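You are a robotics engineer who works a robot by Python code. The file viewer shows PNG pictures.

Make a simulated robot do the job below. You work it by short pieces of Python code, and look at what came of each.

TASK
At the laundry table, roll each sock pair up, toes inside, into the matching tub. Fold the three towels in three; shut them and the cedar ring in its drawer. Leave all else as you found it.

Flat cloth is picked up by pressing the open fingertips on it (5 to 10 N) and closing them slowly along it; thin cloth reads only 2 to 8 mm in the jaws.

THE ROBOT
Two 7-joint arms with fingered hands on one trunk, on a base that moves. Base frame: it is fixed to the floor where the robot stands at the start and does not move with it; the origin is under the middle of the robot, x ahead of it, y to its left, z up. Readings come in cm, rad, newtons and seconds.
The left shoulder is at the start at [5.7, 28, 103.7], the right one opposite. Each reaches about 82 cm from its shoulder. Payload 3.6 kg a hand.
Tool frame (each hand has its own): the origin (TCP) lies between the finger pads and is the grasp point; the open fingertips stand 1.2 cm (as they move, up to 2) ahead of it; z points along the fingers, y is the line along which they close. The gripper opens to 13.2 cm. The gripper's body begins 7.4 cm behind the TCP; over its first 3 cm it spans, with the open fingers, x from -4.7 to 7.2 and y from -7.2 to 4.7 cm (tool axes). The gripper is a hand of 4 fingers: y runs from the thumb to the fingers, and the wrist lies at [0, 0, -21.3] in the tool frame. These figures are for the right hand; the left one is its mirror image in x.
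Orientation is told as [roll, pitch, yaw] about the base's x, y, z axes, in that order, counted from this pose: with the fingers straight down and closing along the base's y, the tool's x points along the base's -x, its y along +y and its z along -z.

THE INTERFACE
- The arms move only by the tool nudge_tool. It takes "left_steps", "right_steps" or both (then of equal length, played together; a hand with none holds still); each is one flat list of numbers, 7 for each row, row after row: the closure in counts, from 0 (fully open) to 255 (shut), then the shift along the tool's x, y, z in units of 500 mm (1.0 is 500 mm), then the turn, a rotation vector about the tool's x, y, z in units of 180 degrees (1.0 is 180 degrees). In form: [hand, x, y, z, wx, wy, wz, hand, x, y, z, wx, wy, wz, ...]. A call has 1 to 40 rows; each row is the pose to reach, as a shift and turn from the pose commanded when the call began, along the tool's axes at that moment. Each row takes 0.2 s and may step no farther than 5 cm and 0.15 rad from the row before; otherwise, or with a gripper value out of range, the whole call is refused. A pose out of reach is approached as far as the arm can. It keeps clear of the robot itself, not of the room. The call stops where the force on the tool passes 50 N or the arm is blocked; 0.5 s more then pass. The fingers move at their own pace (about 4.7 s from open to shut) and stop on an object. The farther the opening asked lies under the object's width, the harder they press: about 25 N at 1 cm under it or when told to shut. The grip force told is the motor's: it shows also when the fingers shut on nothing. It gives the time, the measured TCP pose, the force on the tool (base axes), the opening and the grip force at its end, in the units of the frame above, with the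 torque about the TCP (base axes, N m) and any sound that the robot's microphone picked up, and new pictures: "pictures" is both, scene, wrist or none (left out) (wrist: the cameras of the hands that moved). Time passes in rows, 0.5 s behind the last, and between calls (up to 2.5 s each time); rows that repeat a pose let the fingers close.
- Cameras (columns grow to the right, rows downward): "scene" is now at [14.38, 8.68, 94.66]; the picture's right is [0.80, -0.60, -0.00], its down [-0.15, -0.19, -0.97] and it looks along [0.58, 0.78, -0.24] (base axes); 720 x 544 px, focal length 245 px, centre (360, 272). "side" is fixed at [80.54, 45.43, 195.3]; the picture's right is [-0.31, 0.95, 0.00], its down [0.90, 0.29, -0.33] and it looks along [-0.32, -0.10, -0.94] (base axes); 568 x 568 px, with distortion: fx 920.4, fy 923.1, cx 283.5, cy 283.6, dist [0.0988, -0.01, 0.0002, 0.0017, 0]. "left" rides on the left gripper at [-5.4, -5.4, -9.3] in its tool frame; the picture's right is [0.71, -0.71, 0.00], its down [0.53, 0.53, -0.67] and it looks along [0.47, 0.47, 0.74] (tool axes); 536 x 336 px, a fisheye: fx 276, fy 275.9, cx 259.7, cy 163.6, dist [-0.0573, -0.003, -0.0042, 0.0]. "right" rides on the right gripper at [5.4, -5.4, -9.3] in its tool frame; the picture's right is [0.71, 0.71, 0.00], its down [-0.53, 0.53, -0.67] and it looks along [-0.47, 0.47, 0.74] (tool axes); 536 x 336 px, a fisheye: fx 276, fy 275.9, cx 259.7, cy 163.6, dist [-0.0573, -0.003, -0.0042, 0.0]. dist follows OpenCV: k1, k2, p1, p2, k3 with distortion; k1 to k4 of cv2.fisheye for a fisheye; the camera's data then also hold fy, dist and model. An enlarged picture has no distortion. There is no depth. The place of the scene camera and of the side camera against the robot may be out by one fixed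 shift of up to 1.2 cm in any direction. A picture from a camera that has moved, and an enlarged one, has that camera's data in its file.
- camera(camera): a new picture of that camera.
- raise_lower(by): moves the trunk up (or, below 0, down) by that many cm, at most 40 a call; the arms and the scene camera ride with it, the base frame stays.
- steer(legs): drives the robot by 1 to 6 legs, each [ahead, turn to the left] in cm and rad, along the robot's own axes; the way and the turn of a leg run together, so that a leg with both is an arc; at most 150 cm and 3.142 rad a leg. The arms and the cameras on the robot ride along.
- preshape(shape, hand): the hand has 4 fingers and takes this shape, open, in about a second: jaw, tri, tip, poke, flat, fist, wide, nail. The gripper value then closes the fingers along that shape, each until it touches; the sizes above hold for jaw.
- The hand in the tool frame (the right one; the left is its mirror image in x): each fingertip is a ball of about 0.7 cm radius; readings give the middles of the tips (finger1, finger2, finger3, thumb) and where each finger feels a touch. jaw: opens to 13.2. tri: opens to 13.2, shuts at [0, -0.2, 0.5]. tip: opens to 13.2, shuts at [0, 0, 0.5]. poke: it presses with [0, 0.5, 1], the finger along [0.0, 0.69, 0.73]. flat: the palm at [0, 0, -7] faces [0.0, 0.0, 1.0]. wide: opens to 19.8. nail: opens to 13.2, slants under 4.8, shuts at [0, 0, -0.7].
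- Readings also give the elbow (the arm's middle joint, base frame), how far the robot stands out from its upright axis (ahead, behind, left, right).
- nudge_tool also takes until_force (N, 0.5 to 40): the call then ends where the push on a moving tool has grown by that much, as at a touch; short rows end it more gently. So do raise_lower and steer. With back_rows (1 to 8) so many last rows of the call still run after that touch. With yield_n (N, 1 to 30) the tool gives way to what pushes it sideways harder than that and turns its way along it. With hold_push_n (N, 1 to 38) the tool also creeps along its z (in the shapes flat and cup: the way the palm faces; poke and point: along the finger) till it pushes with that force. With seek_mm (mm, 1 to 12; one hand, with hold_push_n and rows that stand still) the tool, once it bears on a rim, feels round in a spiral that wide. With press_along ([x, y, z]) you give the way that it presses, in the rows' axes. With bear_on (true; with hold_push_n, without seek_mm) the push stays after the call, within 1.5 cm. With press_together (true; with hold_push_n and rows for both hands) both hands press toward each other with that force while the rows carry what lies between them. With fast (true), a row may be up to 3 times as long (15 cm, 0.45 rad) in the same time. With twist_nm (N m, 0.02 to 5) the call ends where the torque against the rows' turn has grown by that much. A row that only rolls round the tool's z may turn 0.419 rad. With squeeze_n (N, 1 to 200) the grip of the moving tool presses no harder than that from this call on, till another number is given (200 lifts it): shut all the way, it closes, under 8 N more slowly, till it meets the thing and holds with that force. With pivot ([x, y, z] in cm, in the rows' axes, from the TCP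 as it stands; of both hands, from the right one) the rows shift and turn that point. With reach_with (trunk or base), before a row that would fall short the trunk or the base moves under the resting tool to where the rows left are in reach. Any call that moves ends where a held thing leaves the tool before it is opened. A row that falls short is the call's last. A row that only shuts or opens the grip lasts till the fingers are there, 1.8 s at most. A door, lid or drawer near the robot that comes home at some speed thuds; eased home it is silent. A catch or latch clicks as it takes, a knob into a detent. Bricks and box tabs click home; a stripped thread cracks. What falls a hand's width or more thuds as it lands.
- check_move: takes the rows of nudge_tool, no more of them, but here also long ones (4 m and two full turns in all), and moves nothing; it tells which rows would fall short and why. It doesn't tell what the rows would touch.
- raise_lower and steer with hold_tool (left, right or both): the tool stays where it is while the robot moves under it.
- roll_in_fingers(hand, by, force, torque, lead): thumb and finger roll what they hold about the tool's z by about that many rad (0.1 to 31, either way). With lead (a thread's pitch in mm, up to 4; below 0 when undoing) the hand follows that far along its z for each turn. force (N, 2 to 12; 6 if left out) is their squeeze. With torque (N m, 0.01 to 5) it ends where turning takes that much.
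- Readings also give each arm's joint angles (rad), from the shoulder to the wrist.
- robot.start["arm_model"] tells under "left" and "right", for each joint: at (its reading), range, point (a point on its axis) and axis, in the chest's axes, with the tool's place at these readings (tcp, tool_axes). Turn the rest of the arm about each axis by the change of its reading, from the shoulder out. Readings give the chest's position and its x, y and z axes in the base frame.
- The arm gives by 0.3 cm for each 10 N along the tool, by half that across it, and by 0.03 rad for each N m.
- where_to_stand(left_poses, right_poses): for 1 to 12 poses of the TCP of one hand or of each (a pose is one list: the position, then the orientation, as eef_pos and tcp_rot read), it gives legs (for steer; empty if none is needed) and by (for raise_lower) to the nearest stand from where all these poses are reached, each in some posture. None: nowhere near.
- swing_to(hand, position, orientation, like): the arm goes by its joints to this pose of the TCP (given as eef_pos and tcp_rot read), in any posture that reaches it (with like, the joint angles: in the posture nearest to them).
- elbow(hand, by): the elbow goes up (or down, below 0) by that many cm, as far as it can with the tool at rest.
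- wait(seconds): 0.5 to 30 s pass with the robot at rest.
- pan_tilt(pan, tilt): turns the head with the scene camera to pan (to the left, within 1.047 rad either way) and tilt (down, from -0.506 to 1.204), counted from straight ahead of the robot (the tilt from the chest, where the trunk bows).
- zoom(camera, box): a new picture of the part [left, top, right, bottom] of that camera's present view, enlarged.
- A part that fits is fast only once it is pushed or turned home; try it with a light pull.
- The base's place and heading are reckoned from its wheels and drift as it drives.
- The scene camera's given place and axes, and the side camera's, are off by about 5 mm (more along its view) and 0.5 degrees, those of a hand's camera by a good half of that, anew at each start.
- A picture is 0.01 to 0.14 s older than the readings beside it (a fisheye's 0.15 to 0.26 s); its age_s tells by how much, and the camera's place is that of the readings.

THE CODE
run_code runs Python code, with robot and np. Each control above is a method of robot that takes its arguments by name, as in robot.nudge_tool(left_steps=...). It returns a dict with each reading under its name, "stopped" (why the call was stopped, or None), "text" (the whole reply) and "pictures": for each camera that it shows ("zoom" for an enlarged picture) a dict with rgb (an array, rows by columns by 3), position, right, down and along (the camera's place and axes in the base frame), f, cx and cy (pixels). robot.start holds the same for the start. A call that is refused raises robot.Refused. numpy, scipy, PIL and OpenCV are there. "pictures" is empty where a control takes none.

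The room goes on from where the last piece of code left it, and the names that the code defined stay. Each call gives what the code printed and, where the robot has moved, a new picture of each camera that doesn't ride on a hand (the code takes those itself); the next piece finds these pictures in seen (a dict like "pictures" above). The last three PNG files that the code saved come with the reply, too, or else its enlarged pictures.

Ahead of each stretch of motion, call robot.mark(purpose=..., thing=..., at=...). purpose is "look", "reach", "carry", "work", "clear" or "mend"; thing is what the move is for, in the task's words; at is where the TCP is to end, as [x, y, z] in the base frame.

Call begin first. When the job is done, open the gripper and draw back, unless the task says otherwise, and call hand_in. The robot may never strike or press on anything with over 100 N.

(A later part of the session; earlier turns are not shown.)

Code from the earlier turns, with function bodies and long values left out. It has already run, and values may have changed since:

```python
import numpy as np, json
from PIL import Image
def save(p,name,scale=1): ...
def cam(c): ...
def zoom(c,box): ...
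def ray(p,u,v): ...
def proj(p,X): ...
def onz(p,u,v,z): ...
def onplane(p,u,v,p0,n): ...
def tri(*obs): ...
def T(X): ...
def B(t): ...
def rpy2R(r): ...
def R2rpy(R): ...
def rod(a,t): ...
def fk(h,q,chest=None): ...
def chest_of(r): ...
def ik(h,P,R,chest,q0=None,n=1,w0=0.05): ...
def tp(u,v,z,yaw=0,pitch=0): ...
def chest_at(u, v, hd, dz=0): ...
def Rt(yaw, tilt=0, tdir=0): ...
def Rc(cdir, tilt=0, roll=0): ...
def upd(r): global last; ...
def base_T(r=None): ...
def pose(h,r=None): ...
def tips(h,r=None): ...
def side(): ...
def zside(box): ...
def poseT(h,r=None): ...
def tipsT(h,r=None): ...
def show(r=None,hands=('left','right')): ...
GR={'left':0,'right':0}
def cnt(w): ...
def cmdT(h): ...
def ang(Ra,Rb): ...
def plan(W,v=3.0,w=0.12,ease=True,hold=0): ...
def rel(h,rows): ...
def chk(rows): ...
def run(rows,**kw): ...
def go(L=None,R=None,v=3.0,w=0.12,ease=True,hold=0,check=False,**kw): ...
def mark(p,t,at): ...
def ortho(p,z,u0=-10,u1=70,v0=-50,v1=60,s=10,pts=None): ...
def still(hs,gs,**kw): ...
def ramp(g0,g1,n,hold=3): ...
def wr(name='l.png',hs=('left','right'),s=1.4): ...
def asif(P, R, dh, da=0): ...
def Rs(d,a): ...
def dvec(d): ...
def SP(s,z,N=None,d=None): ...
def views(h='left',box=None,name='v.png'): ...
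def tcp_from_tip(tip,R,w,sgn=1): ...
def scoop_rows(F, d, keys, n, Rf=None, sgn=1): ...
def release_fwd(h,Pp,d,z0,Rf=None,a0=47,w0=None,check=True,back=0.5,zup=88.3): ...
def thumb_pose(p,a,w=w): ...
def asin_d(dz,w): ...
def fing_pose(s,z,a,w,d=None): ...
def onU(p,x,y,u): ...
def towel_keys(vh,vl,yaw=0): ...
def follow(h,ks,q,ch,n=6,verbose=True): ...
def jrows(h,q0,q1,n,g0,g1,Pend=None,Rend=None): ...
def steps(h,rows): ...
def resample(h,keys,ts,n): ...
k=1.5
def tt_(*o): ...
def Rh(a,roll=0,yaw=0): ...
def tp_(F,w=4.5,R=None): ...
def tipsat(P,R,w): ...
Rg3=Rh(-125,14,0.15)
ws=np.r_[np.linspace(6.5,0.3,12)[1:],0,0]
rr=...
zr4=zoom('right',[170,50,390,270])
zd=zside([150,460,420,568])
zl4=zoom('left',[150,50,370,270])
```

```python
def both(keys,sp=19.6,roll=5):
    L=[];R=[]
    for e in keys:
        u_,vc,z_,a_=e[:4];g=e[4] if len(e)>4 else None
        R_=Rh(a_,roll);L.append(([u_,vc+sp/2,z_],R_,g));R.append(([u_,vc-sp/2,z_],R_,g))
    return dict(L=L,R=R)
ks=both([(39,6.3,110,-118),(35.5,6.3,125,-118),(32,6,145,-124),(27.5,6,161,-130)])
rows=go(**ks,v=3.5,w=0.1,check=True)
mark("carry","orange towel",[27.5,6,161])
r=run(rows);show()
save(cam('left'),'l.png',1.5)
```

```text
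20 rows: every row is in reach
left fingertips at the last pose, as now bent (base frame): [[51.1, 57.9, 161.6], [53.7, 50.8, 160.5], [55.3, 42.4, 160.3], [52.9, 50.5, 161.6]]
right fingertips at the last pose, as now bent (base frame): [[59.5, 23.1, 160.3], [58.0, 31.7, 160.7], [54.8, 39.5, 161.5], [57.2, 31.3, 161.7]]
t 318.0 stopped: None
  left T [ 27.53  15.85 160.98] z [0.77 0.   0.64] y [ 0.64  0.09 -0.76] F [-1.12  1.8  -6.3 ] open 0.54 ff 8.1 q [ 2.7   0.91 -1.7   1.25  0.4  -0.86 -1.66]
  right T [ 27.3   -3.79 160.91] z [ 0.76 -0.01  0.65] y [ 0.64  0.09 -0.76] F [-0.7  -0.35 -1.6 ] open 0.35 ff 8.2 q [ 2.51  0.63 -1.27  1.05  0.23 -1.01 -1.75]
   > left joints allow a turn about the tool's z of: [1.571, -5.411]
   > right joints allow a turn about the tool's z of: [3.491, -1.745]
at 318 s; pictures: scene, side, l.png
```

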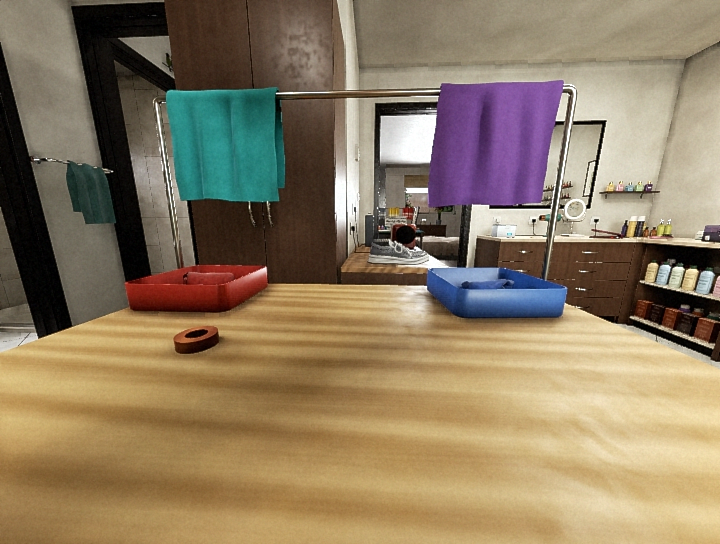

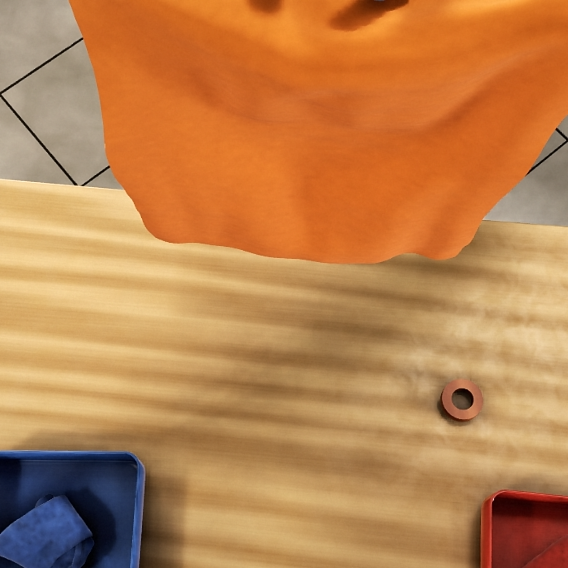

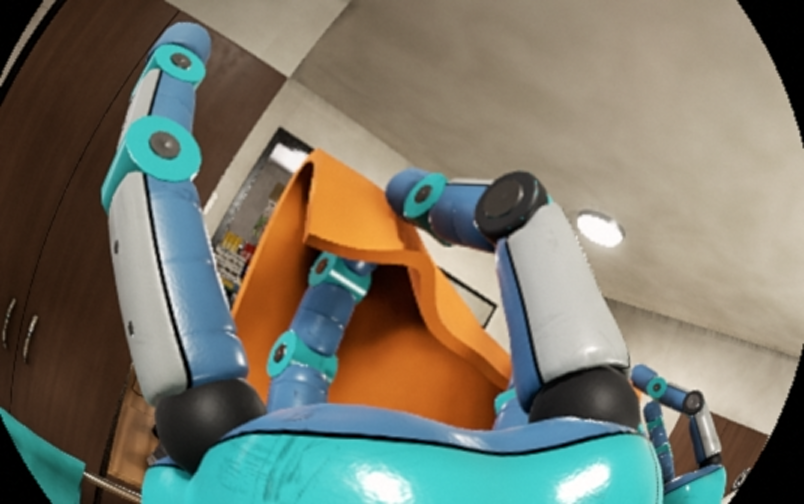

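```python
mark("carry","orange towel",[35,5,127])
r=go(**both([(32,5.5,145,-105),(35,5,127,-72)]),v=3.5,w=0.11);show()
ps=cam('scene');save(ps,'a.png',1.5)
```

```text
t 321.5 stopped: None
  left T [ 34.83  14.86 126.76] z [ 0.95 -0.   -0.31] y [-0.31  0.09 -0.95] F [-0.58  1.47 -4.6 ] open 0.54 ff 7.5 q [ 2.53  0.99 -1.75  1.66  1.24 -1.12 -1.88]
  right T [ 35.    -4.83 127.  ] z [ 0.95  0.   -0.31] y [-0.31  0.09 -0.95] F [-0.14 -0.58 -0.8 ] open 0.34 ff 7.8 q [ 2.19  0.74 -1.19  1.51  0.96 -1.5  -1.82]
   > left joints allow a turn about the tool's z of: [1.222, -6.109]
   > right joints allow a turn about the tool's z of: [5.585, -1.222]
at 322 s; pictures: scene, side, a.png
```

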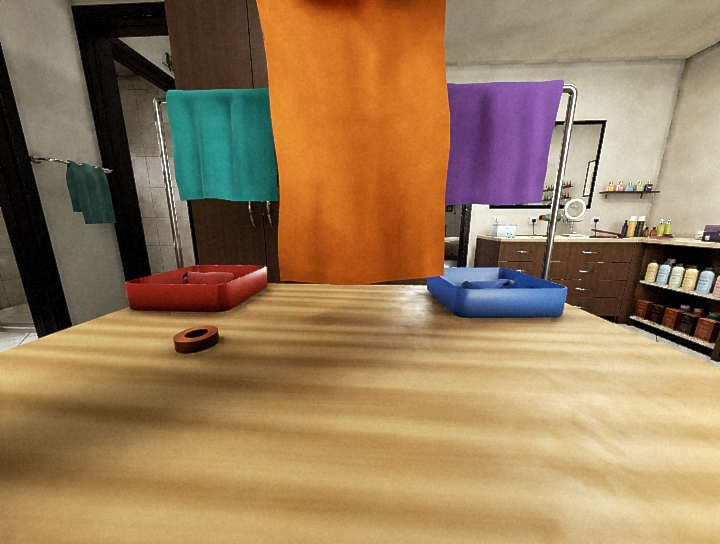

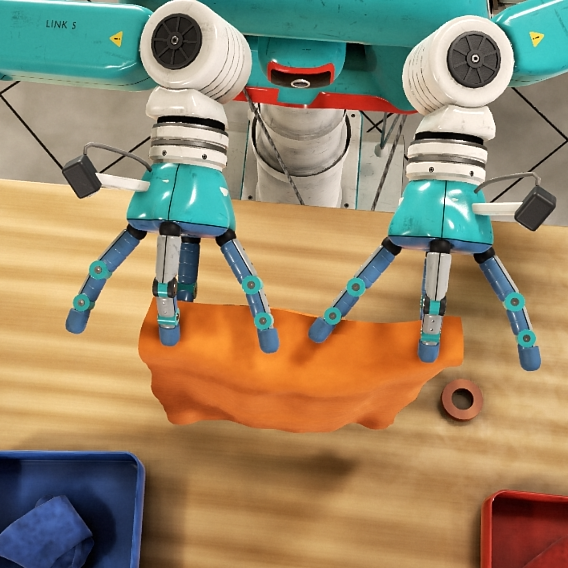

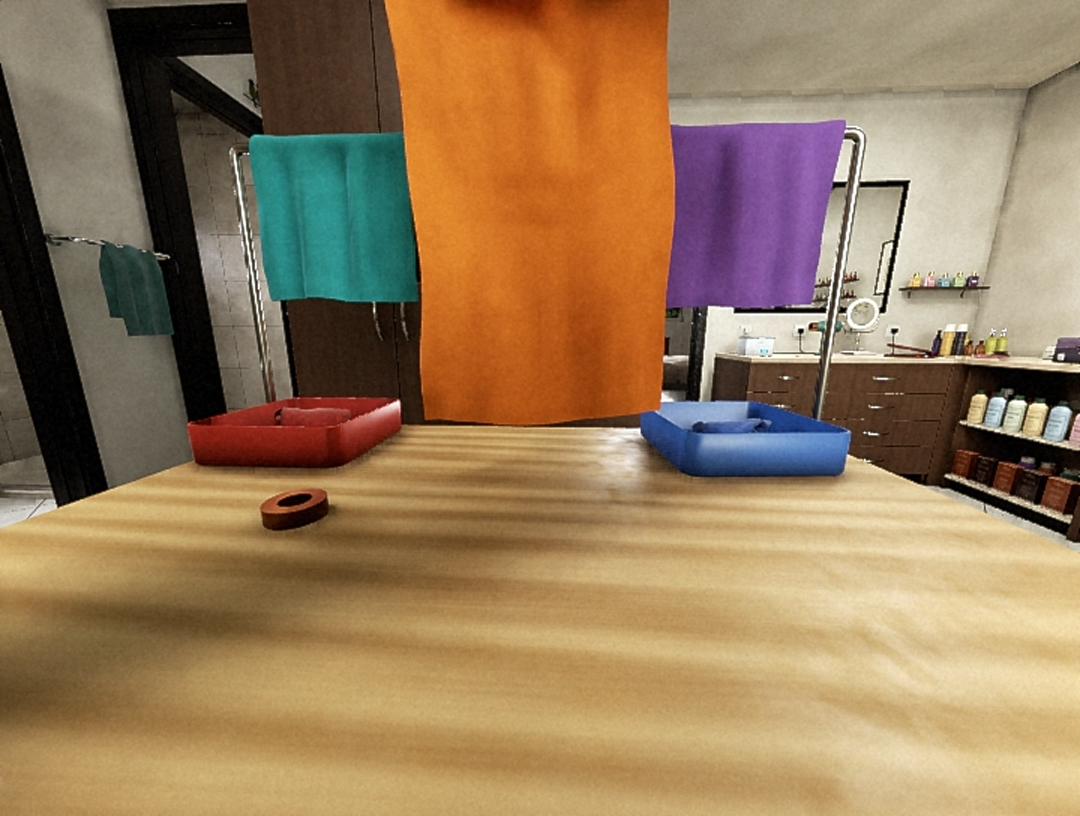

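```python
ps=cam('scene');zs3=zoom('scene',[260,230,460,330]);save(zs3,'a.png',1.5)
for u_ in (34,36,38):
    print(u_,[onU(ps,x/1.5+3.6,y/1.5+4.3,u_).round(1) for x,y in ((424,419),(540,424),(661,411))])
zd=zside([120,280,500,450]);save(zd,'b.png',1.5)
show()
```

```text
34 [array([34. , 16.4, 85. ]), array([34. ,  3.5, 84.7]), array([34. , -9.4, 86.3])]
36 [array([36. , 17.1, 84.5]), array([36. ,  3.6, 84.1]), array([ 36. , -10. ,  85.8])]
38 [array([38. , 17.8, 84. ]), array([38. ,  3.6, 83.6]), array([ 38. , -10.6,  85.4])]
t 321.5 stopped: None
  left T [ 34.83  14.86 126.76] z [ 0.95 -0.   -0.31] y [-0.31  0.09 -0.95] F [-0.58  1.47 -4.6 ] open 0.54 ff 7.5 q [ 2.53  0.99 -1.75  1.66  1.24 -1.12 -1.88]
  right T [ 35.    -4.83 127.  ] z [ 0.95  0.   -0.31] y [-0.31  0.09 -0.95] F [-0.14 -0.58 -0.8 ] open 0.34 ff 7.8 q [ 2.19  0.74 -1.19  1.51  0.96 -1.5  -1.82]
   > left joints allow a turn about the tool's z of: [1.222, -6.109]
   > right joints allow a turn about the tool's z of: [5.585, -1.222]
at 324 s; pictures: a.png, b.png
```

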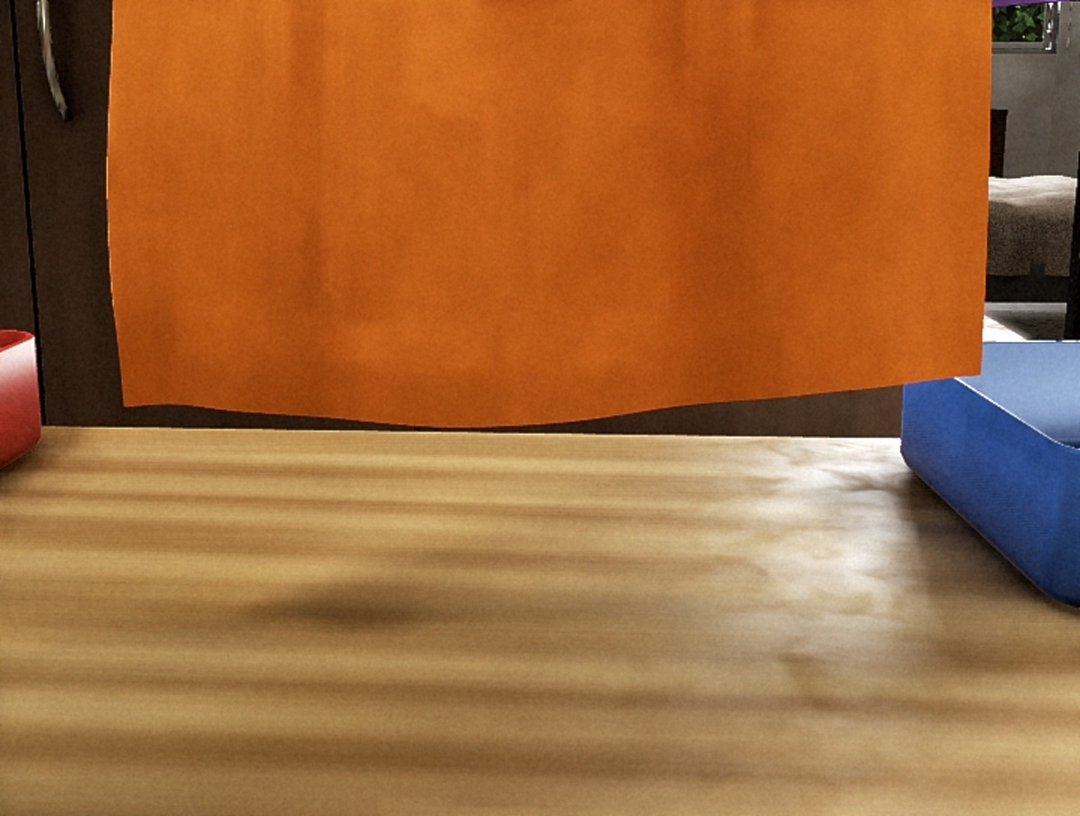

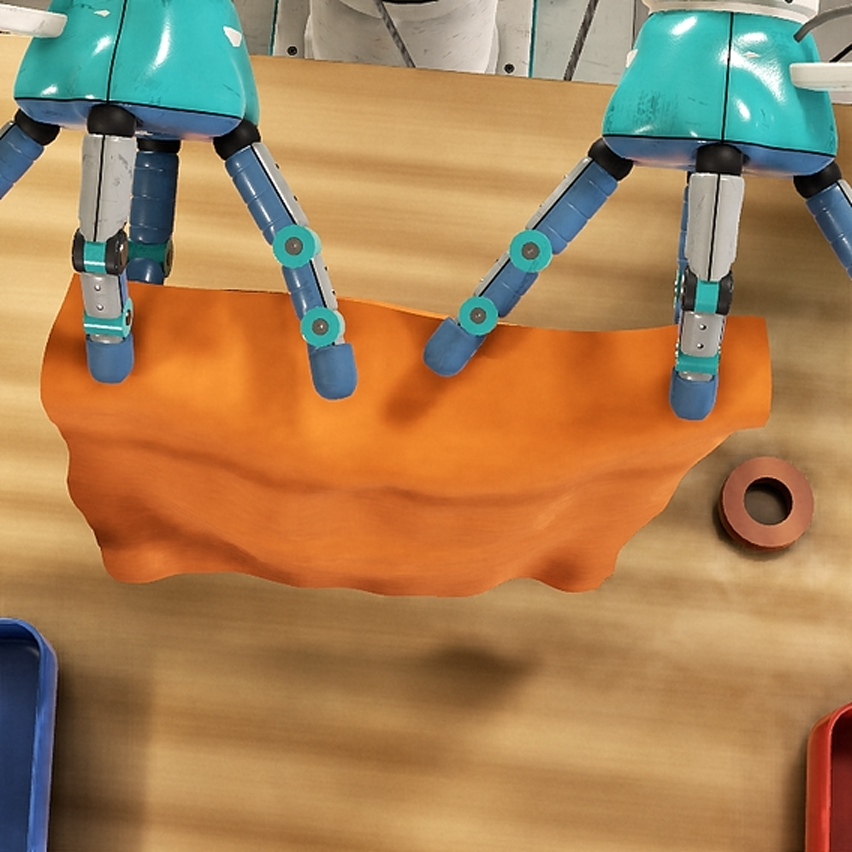

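```python
ks=both([(35.5,5.2,122.6,-68),(31.5,5.4,118.2,-60),(23,5.5,111.8,-43),(14,5.5,102.5,-21),(5.2,5.5,93.5,0)])
rows=go(**ks,v=2.2,w=0.09,check=True)
mark("work","orange towel",[5.2,5.5,93.5])
r=run(rows);show()
im=ortho(side(),78.2,-5,50,-20,32,s=16);Image.fromarray(im).save('a.png')
```

```text
23 rows: every row is in reach
left fingertips at the last pose, as now bent (base frame): [[30.4, 52.6, 92.9], [30.6, 44.9, 92.9], [32.7, 36.6, 93.3], [32.1, 45.1, 92.9]]
right fingertips at the last pose, as now bent (base frame): [[37.0, 18.3, 93.0], [35.1, 25.7, 92.9], [34.9, 33.4, 93.0], [36.4, 25.9, 93.0]]
t 328.6 stopped: None
  left T [ 5.27 15.36 93.29] z [ 0. -0. -1.] y [-1.    0.09 -0.  ] F [ 0.31  0.03 -0.5 ] open 0.51 ff 8.3 q [ 2.3   1.05 -1.74  2.37  2.09 -1.15 -1.66]
  right T [ 5.24 -4.38 93.42] z [ 0. -0. -1.] y [-1.    0.09 -0.  ] F [ 0.17 -0.14  0.1 ] open 0.34 ff 7.7 q [ 1.83  0.69 -1.14  2.19  1.89 -1.59 -1.13]
   > left joints allow a turn about the tool's z of: [1.396, -5.411]
   > right joints allow a turn about the tool's z of: [5.061, -1.92]
at 329 s; pictures: scene, side, a.png
```

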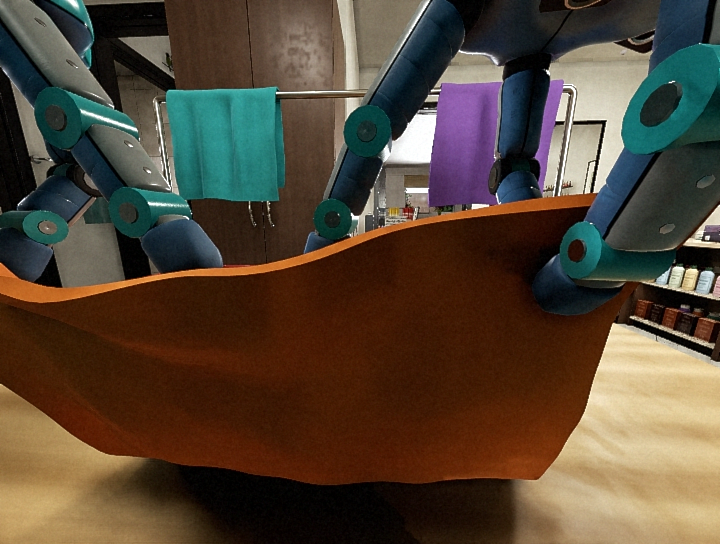

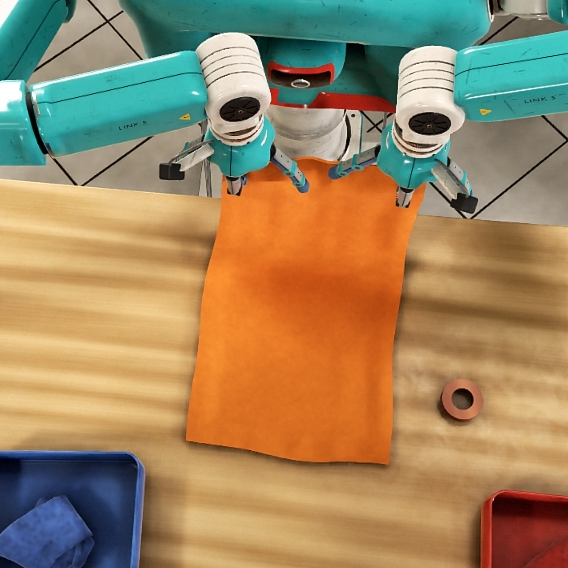

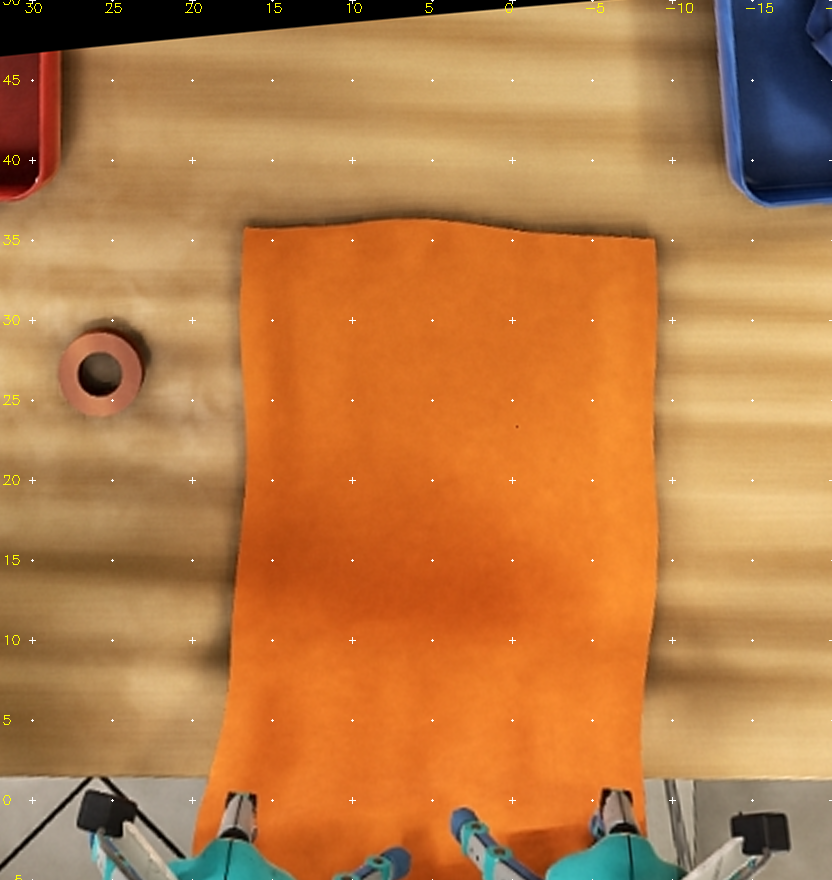

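```python
def both(keys,sp=19.6):
    L=[];R=[]
    for e in keys:
        u_,vc,z_,a_=e[:4];g=e[4] if len(e)>4 else None
        R_=Rh(a_,6) if a_<-50 else Rh(a_,0,-0.1)
        L.append(([u_,vc+sp/2,z_],R_,g));R.append(([u_,vc-sp/2,z_],R_,g))
    return dict(L=L,R=R)
ks=both([(7.5,5.2,89.6,10),(11.5,4.8,85.8,21),(15,4.5,82.3,31),(16.2,4.4,80.4,35)])
rows=go(**ks,v=1.8,w=0.08,check=True)
mark("work","orange towel",[16.2,4.4,80.4])
r=run(rows);show()
im=ortho(side(),78.8,-5,50,-20,32,s=16);Image.fromarray(im).save('a.png')
r_=np.hstack([cam('left')['rgb'],cam('right')['rgb']]);save(r_,'b.png',1.5)
```

```text
11 rows: every row is in reach
left fingertips at the last pose, as now bent (base frame): [[41.2, 54.0, 80.1], [41.4, 46.3, 80.5], [43.5, 38.0, 80.4], [42.6, 46.5, 79.8]]
right fingertips at the last pose, as now bent (base frame): [[47.6, 19.8, 80.1], [45.8, 27.2, 80.6], [45.6, 34.8, 80.0], [46.9, 27.3, 79.8]]
t 331.8 stopped: None
  left T [16.25 14.27 80.47] z [-0.57  0.06 -0.82] y [-0.81  0.08  0.58] F [ 0.05 -0.22  0.6 ] open 0.51 ff 7.9 q [ 1.78  0.63 -1.82  1.44  2.35 -1.51 -2.31]
  right T [16.24 -5.38 80.36] z [-0.57  0.06 -0.82] y [-0.81  0.08  0.58] F [-0.22 -0.05  0.  ] open 0.34 ff 7.1 q [ 1.45  0.53 -1.27  1.37  2.03 -1.71 -1.9 ]
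   > left joints allow a turn about the tool's z of: [0.873, -5.585]
   > right joints allow a turn about the tool's z of: [5.411, -1.222]
at 332 s; pictures: scene, side, a.png, b.png
```

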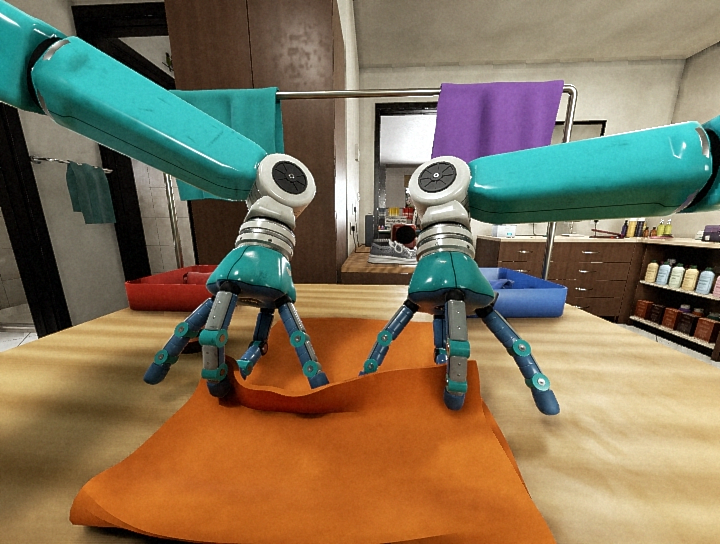

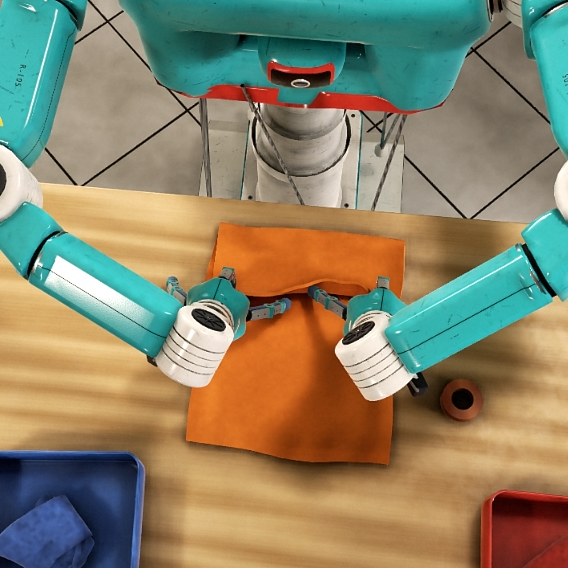

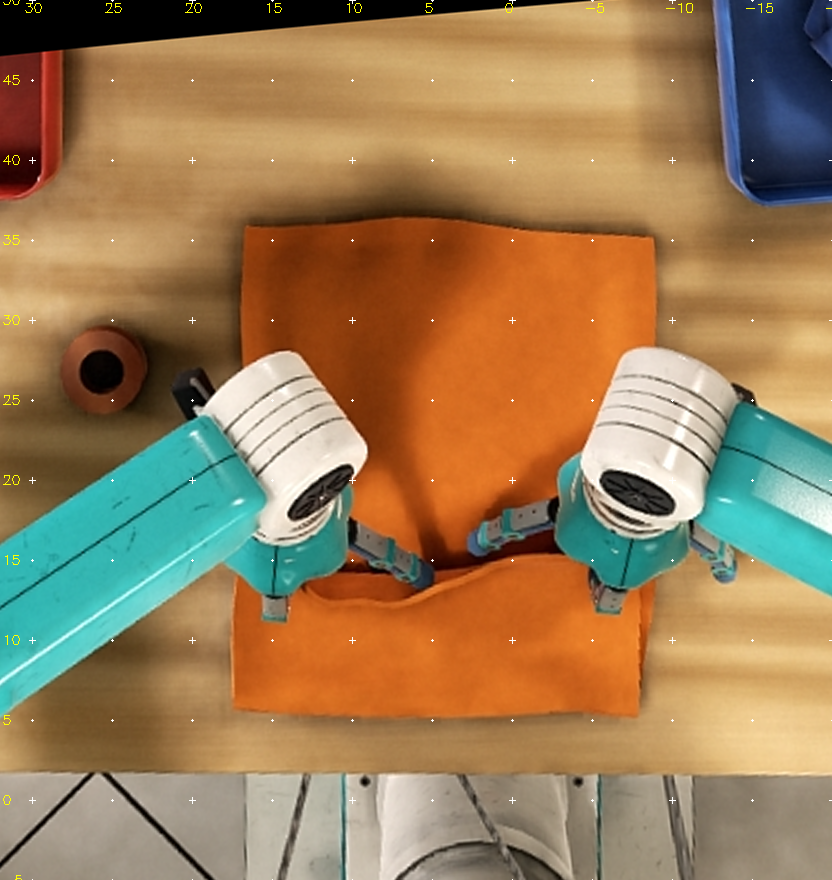

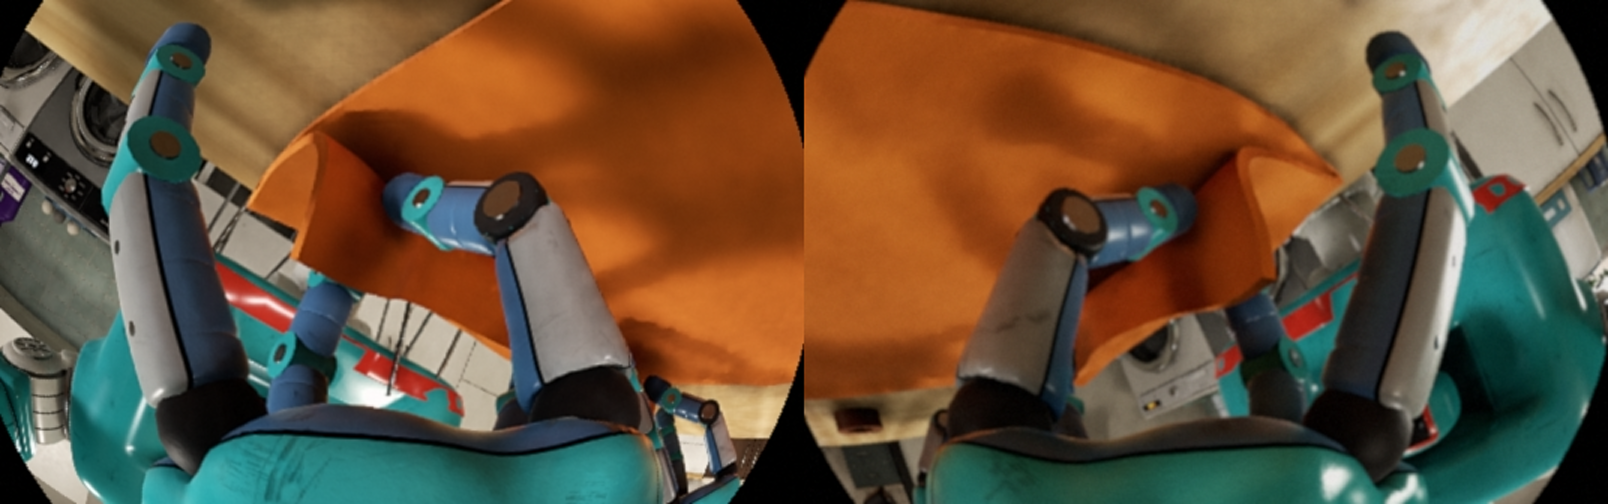

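```python
def bothF(keys,sp=19.6,sgn=1,yaw=-0.1):
    # keys: (u of tip, vc, z of tip, a, w): sgn=1 finger (near digit), -1 thumb (far digit)
    L=[];R=[]
    for u_,vc,z_,a_,w_ in keys:
        R_=Rh(a_,0,yaw)
        L.append((tcp_from_tip([u_,vc+sp/2,z_],R_,max(w_,0.4),sgn),R_,cnt(w_)));R.append((tcp_from_tip([u_,vc-sp/2,z_],R_,max(w_,0.4),sgn),R_,cnt(w_)))
    return dict(L=L,R=R)
ks=bothF([(15.6,4.1,80.8,30,1.5),(17.3,4.1,80.3,18,2.6),(20.5,4.1,80.1,12,3.0),(26,4.1,82.5,3,3.8),(33.3,4.3,81.3,0,3.8)])
rows=go(**ks,v=1.6,w=0.08,check=True)
mark("reach","orange towel",[35.8,4.3,81.8])
r=run(rows);show()
im=ortho(side(),78.8,-5,50,-20,32,s=16);Image.fromarray(im).save('a.png')
pl=cam('left');pr=cam('right')
save(np.hstack([ortho(pl,78.3,22,44,2,24,s=25,pts=tipsT('left')),ortho(pr,78.3,22,44,-16,6,s=25,pts=tipsT('right'))]),'b.png')
```

```text
18 rows: every row is in reach
left fingertips at the last pose, as now bent (base frame): [[60.6, 58.0, 81.4], [60.6, 50.3, 81.3], [62.7, 42.0, 81.8], [62.1, 50.5, 81.5]]
right fingertips at the last pose, as now bent (base frame): [[66.9, 23.8, 81.5], [65.0, 31.2, 81.2], [65.0, 38.9, 81.4], [66.4, 31.4, 81.4]]
t 336.0 stopped: None
  left T [35.74 13.83 81.78] z [ 0. -0. -1.] y [-0.99  0.1  -0.  ] F [-0.07 -0.29 -0.7 ] open 3.74 ff 0.0 q [ 1.82  0.52 -1.8   1.01  2.02 -1.28 -2.5 ]
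  right T [35.81 -5.86 81.84] z [-0.   -0.01 -1.  ] y [-0.99  0.1   0.  ] F [-0.11 -0.49  0.  ] open 3.79 ff 0.1 q [ 1.64  0.37 -1.34  0.87  1.61 -1.52 -2.21]
   > left joints allow a turn about the tool's z of: [0.524, -5.76]
   > right joints allow a turn about the tool's z of: [5.236, -0.698]
at 336 s; pictures: scene, side, a.png, b.png
```

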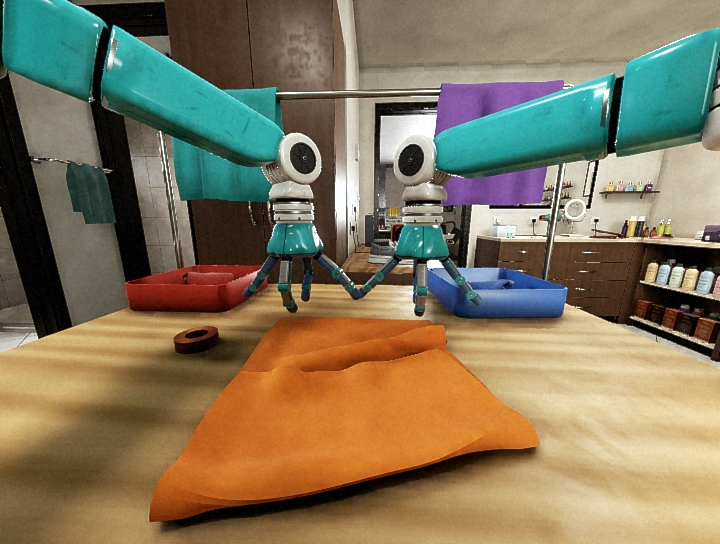

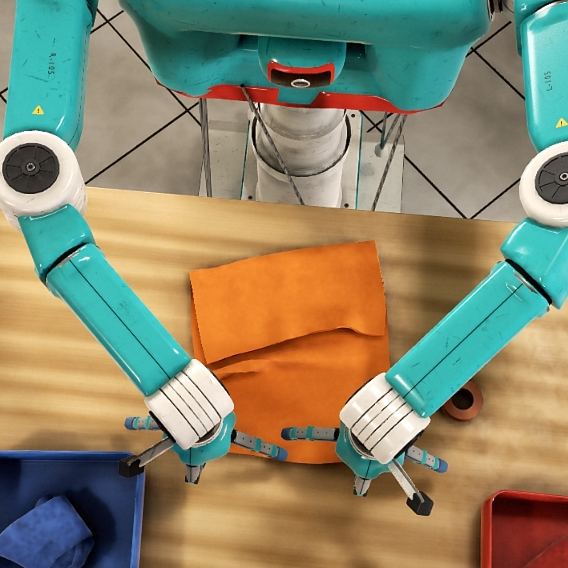

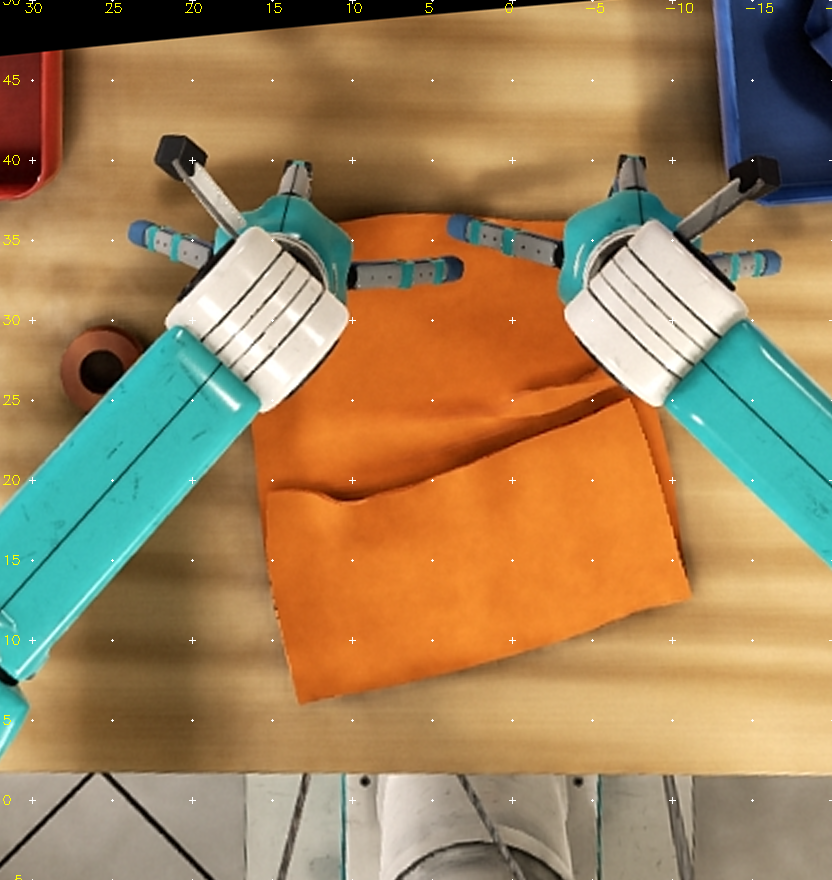

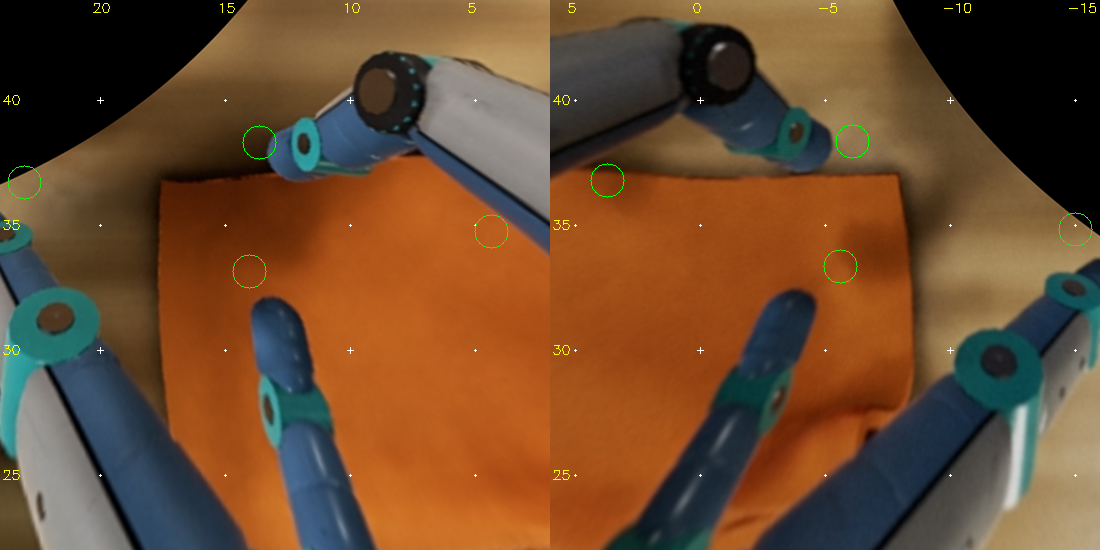

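```python
FL=np.array([33.6,14.9,79.3]);FR=np.array([33.6,-5.2,79.4]);Rp=Rh(4,0,-0.1);w0=3.4
mark("reach","orange towel",tcp_from_tip(FL,Rp,w0))
r=go(L=[(tcp_from_tip(FL,Rp,w0),Rp,cnt(w0))],R=[(tcp_from_tip(FR,Rp,w0),Rp,cnt(w0))],v=1.0);show()
def sweep(hs,w0,n=14,hold=3,push=5,sgn=1,pre=4):
    a={}
    for h in hs:
        rows=[]
        ws=np.r_[[w0]*pre,np.linspace(w0,0.2,n+1)[1:],[0]*hold]
        for w_ in ws: rows+=[cnt(w_),0,sgn*(w0-max(w_,0.5))/2/50,0,0,0,0]
        a[h+'_steps']=[float(x) if i%7 else int(x) for i,x in enumerate(rows)];GR[h]=255
    return upd(robot.nudge_tool(**a,hold_push_n=push,squeeze_n=8))
r=still(['left','right'],[cnt(w0)]*5,hold_push_n=5);show()
for h in ('left','right'): print(h,tipsT(h).round(2).tolist())
r_=np.hstack([zoom('left',[150,50,370,270])['rgb'],zoom('right',[170,50,390,270])['rgb']]);save(r_,'b.png',1.2)
```

```text
t 337.3 stopped: None
  left T [36.04 14.59 79.64] z [-0.07  0.01 -1.  ] y [-0.99  0.1   0.07] F [ 0.22  0.05 -0.4 ] open 3.42 ff 0.1 q [ 1.75  0.45 -1.78  0.85  2.05 -1.36 -2.59]
  right T [35.96 -5.37 79.66] z [-0.06  0.01 -1.  ] y [-0.99  0.1   0.06] F [ 0.03 -0.31  0.2 ] open 3.34 ff 0.0 q [ 1.62  0.29 -1.33  0.7   1.63 -1.54 -2.31]
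   > left joints allow a turn about the tool's z of: [0.349, -5.76]
   > right joints allow a turn about the tool's z of: [5.236, -0.698]
t 338.8 stopped: None
  left T [36.03 14.66 78.99] z [-0.07  0.01 -1.  ] y [-0.99  0.1   0.07] F [0.94 0.5  5.7 ] open 3.55 ff 0.0 q [ 1.74  0.46 -1.78  0.86  2.03 -1.34 -2.59]
  right T [35.93 -5.35 79.36] z [-0.06  0.01 -1.  ] y [-0.99  0.1   0.06] F [-0.07 -0.29  3.4 ] open 3.62 ff 0.0 q [ 1.61  0.29 -1.33  0.7   1.63 -1.53 -2.31]
   > left_touch: [-, -, -, [-0.09, -2.44, 1.21]]
   > left joints allow a turn about the tool's z of: [0.349, -5.76]
   > right joints allow a turn about the tool's z of: [5.236, -0.698]
left [[37.01, 23.76, 79.53], [33.6, 14.92, 78.63], [35.15, 5.14, 79.82], [38.26, 14.39, 78.36]]
right [[34.96, -15.0, 80.22], [33.51, -5.12, 78.97], [36.95, 3.9, 80.07], [38.22, -5.67, 78.73]]
at 339 s; pictures: scene, side, b.png
```

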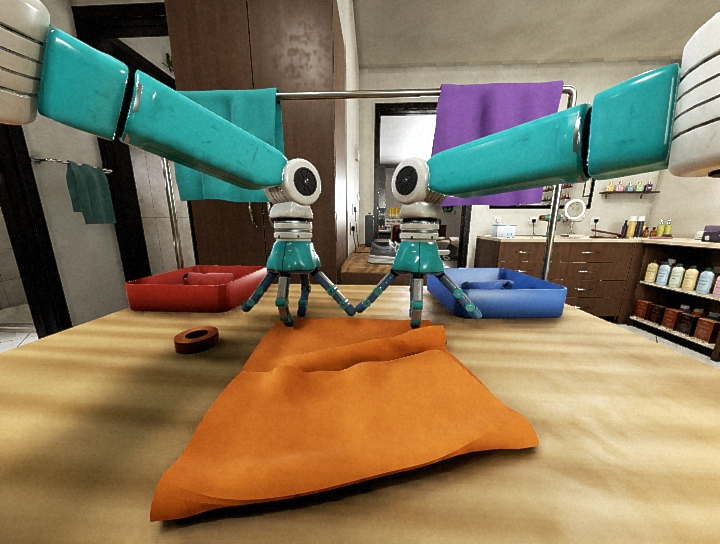

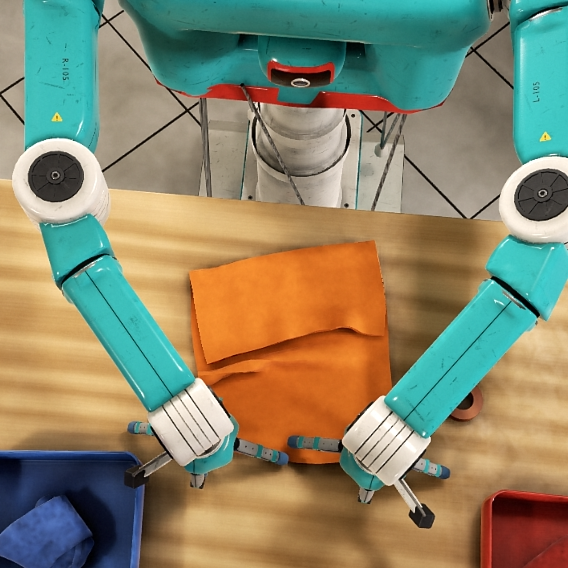

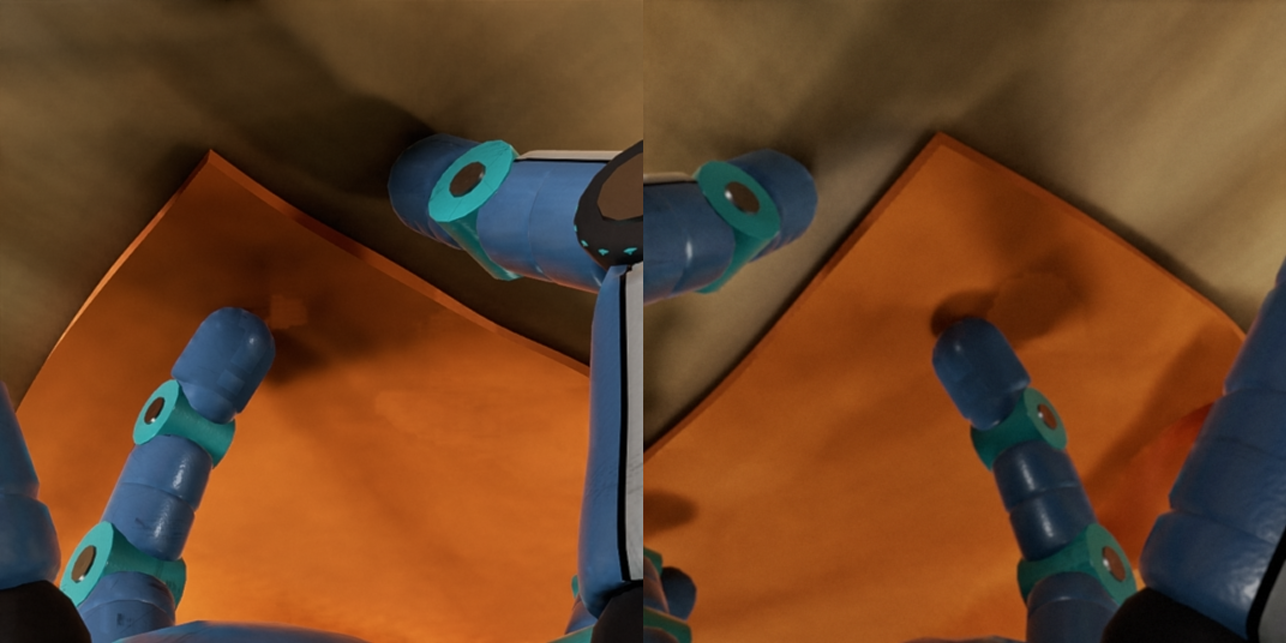

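```python
r=sweep(['left','right'],3.5,n=11,hold=3,push=5,pre=0);show()
for h in ('left','right'): print(h,tipsT(h).round(2).tolist())
r_=np.hstack([zoom('left',[150,50,370,270])['rgb'],zoom('right',[170,50,390,270])['rgb']]);save(r_,'b.png',1.2)
save(zoom('scene',[240,270,470,370]),'a.png',1.5)
```

```text
t 341.8 stopped: None
  left T [34.53 14.65 78.68] z [-0.07  0.   -1.  ] y [-0.99  0.1   0.07] F [ 1.16 -1.19  6.3 ] open 1.82 ff 7.8 q [ 1.75  0.51 -1.78  0.99  2.02 -1.3  -2.52]
  right T [34.44 -5.17 79.12] z [-0.06  0.02 -1.  ] y [-0.99  0.1   0.06] F [1.79 1.53 5.3 ] open 1.46 ff 7.6 q [ 1.59  0.35 -1.32  0.86  1.62 -1.52 -2.22]
   > left_touch: [-, -, -, [-0.27, -0.97, 0.96]]
   > left joints allow a turn about the tool's z of: [0.524, -5.76]
   > right joints allow a turn about the tool's z of: [5.236, -0.698]
left [[35.27, 22.64, 78.42], [33.74, 14.75, 78.64], [33.69, 6.8, 78.47], [35.51, 14.55, 78.38]]
right [[33.6, -12.66, 78.65], [33.81, -5.11, 79.06], [35.26, 2.7, 78.98], [35.42, -5.25, 78.76]]
at 342 s; pictures: scene, side, b.png, a.png
```

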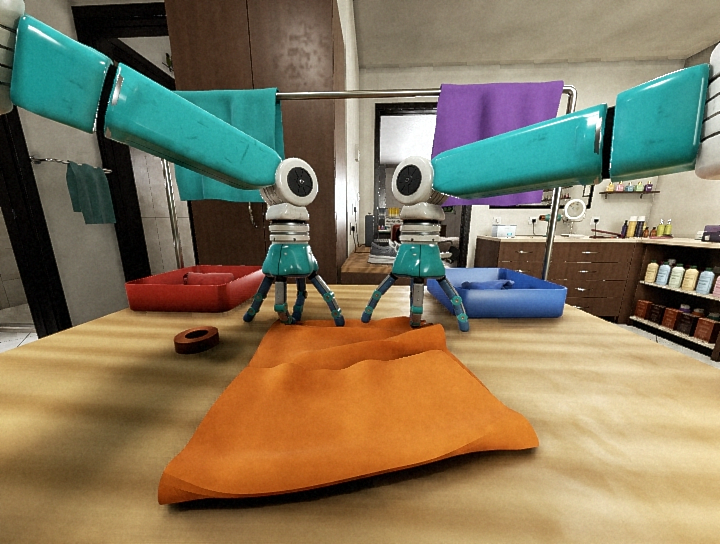

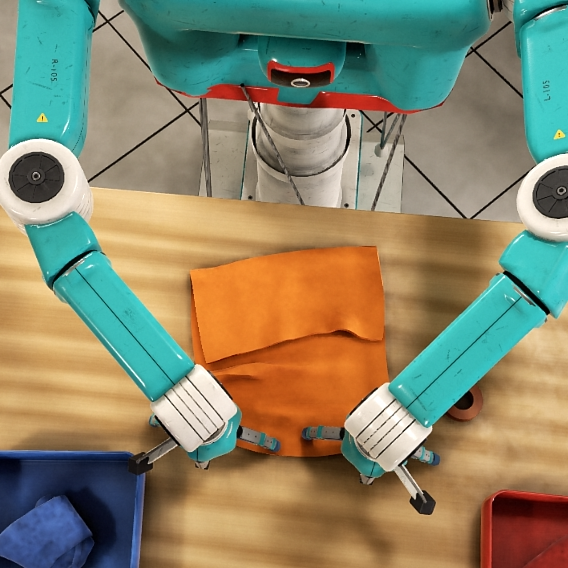

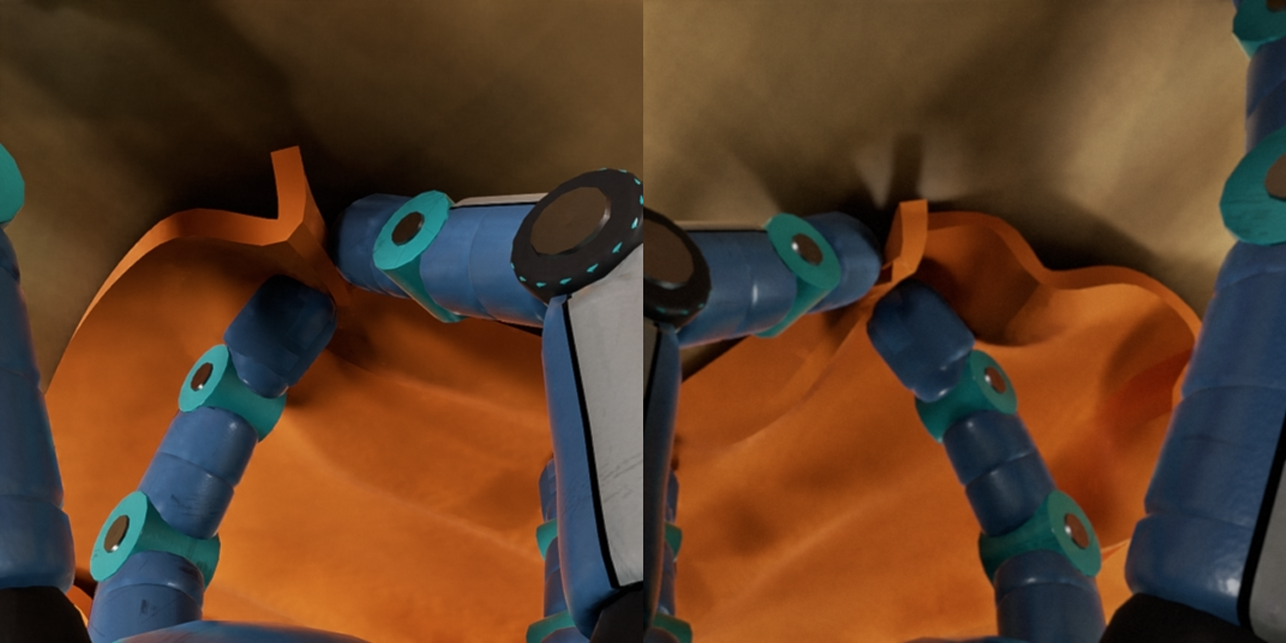

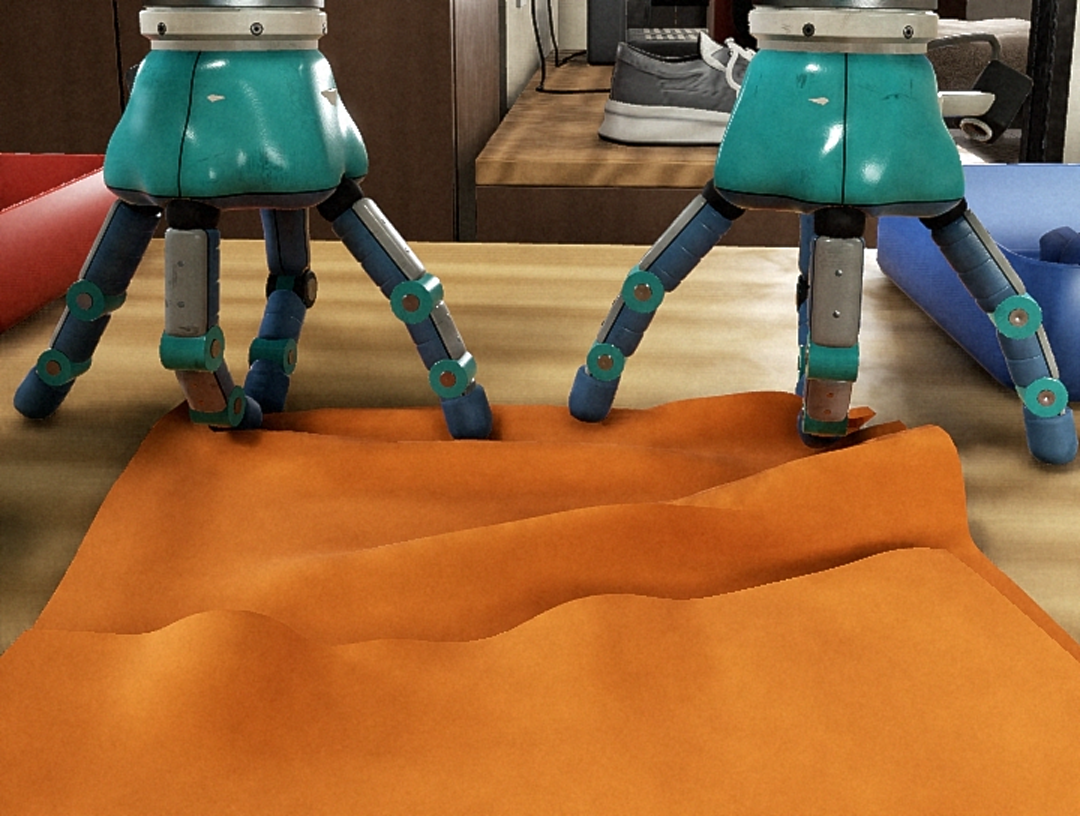

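```python
mark("work","orange towel",[34,4.8,84])
Rp=Rh(0,0,-0.1)
r=go(L=[([34.5,14.65,80.5],Rp),([33.6,14.65,84],)],R=[([34.8,-5.1,80.8],Rp),([35.3,-4.7,84.5],)],v=1.0,squeeze_n=8);show()
for h in ('left','right'): print(h,tipsT(h).round(2).tolist())
r_=np.hstack([zoom('left',[150,50,370,270])['rgb'],zoom('right',[170,50,390,270])['rgb']]);save(r_,'b.png',1.2)
im=ortho(side(),78.8,-5,50,-20,32,s=16);Image.fromarray(im).save('a.png')
```

```text
t 343.6 stopped: None
  left T [33.57 14.74 83.89] z [-0.    0.01 -1.  ] y [-1.   0.1  0. ] F [ 0.15 -0.24 -0.4 ] open 1.78 ff 7.6 q [ 1.84  0.62 -1.75  1.18  1.98 -1.31 -2.41]
  right T [35.31 -4.62 84.42] z [-0. -0. -1.] y [-1.    0.09  0.  ] F [-0.02 -0.1  -0.1 ] open 1.26 ff 8.4 q [ 1.67  0.36 -1.29  0.88  1.6  -1.58 -2.2 ]
   > left joints allow a turn about the tool's z of: [0.524, -5.76]
   > right joints allow a turn about the tool's z of: [5.236, -0.698]
left [[34.3, 22.74, 83.68], [32.78, 14.84, 83.8], [32.82, 7.19, 83.43], [34.56, 14.64, 83.66]]
right [[34.55, -12.13, 84.04], [34.68, -4.57, 84.32], [36.03, 2.9, 83.98], [36.3, -4.7, 84.12]]
at 344 s; pictures: scene, side, b.png, a.png
```

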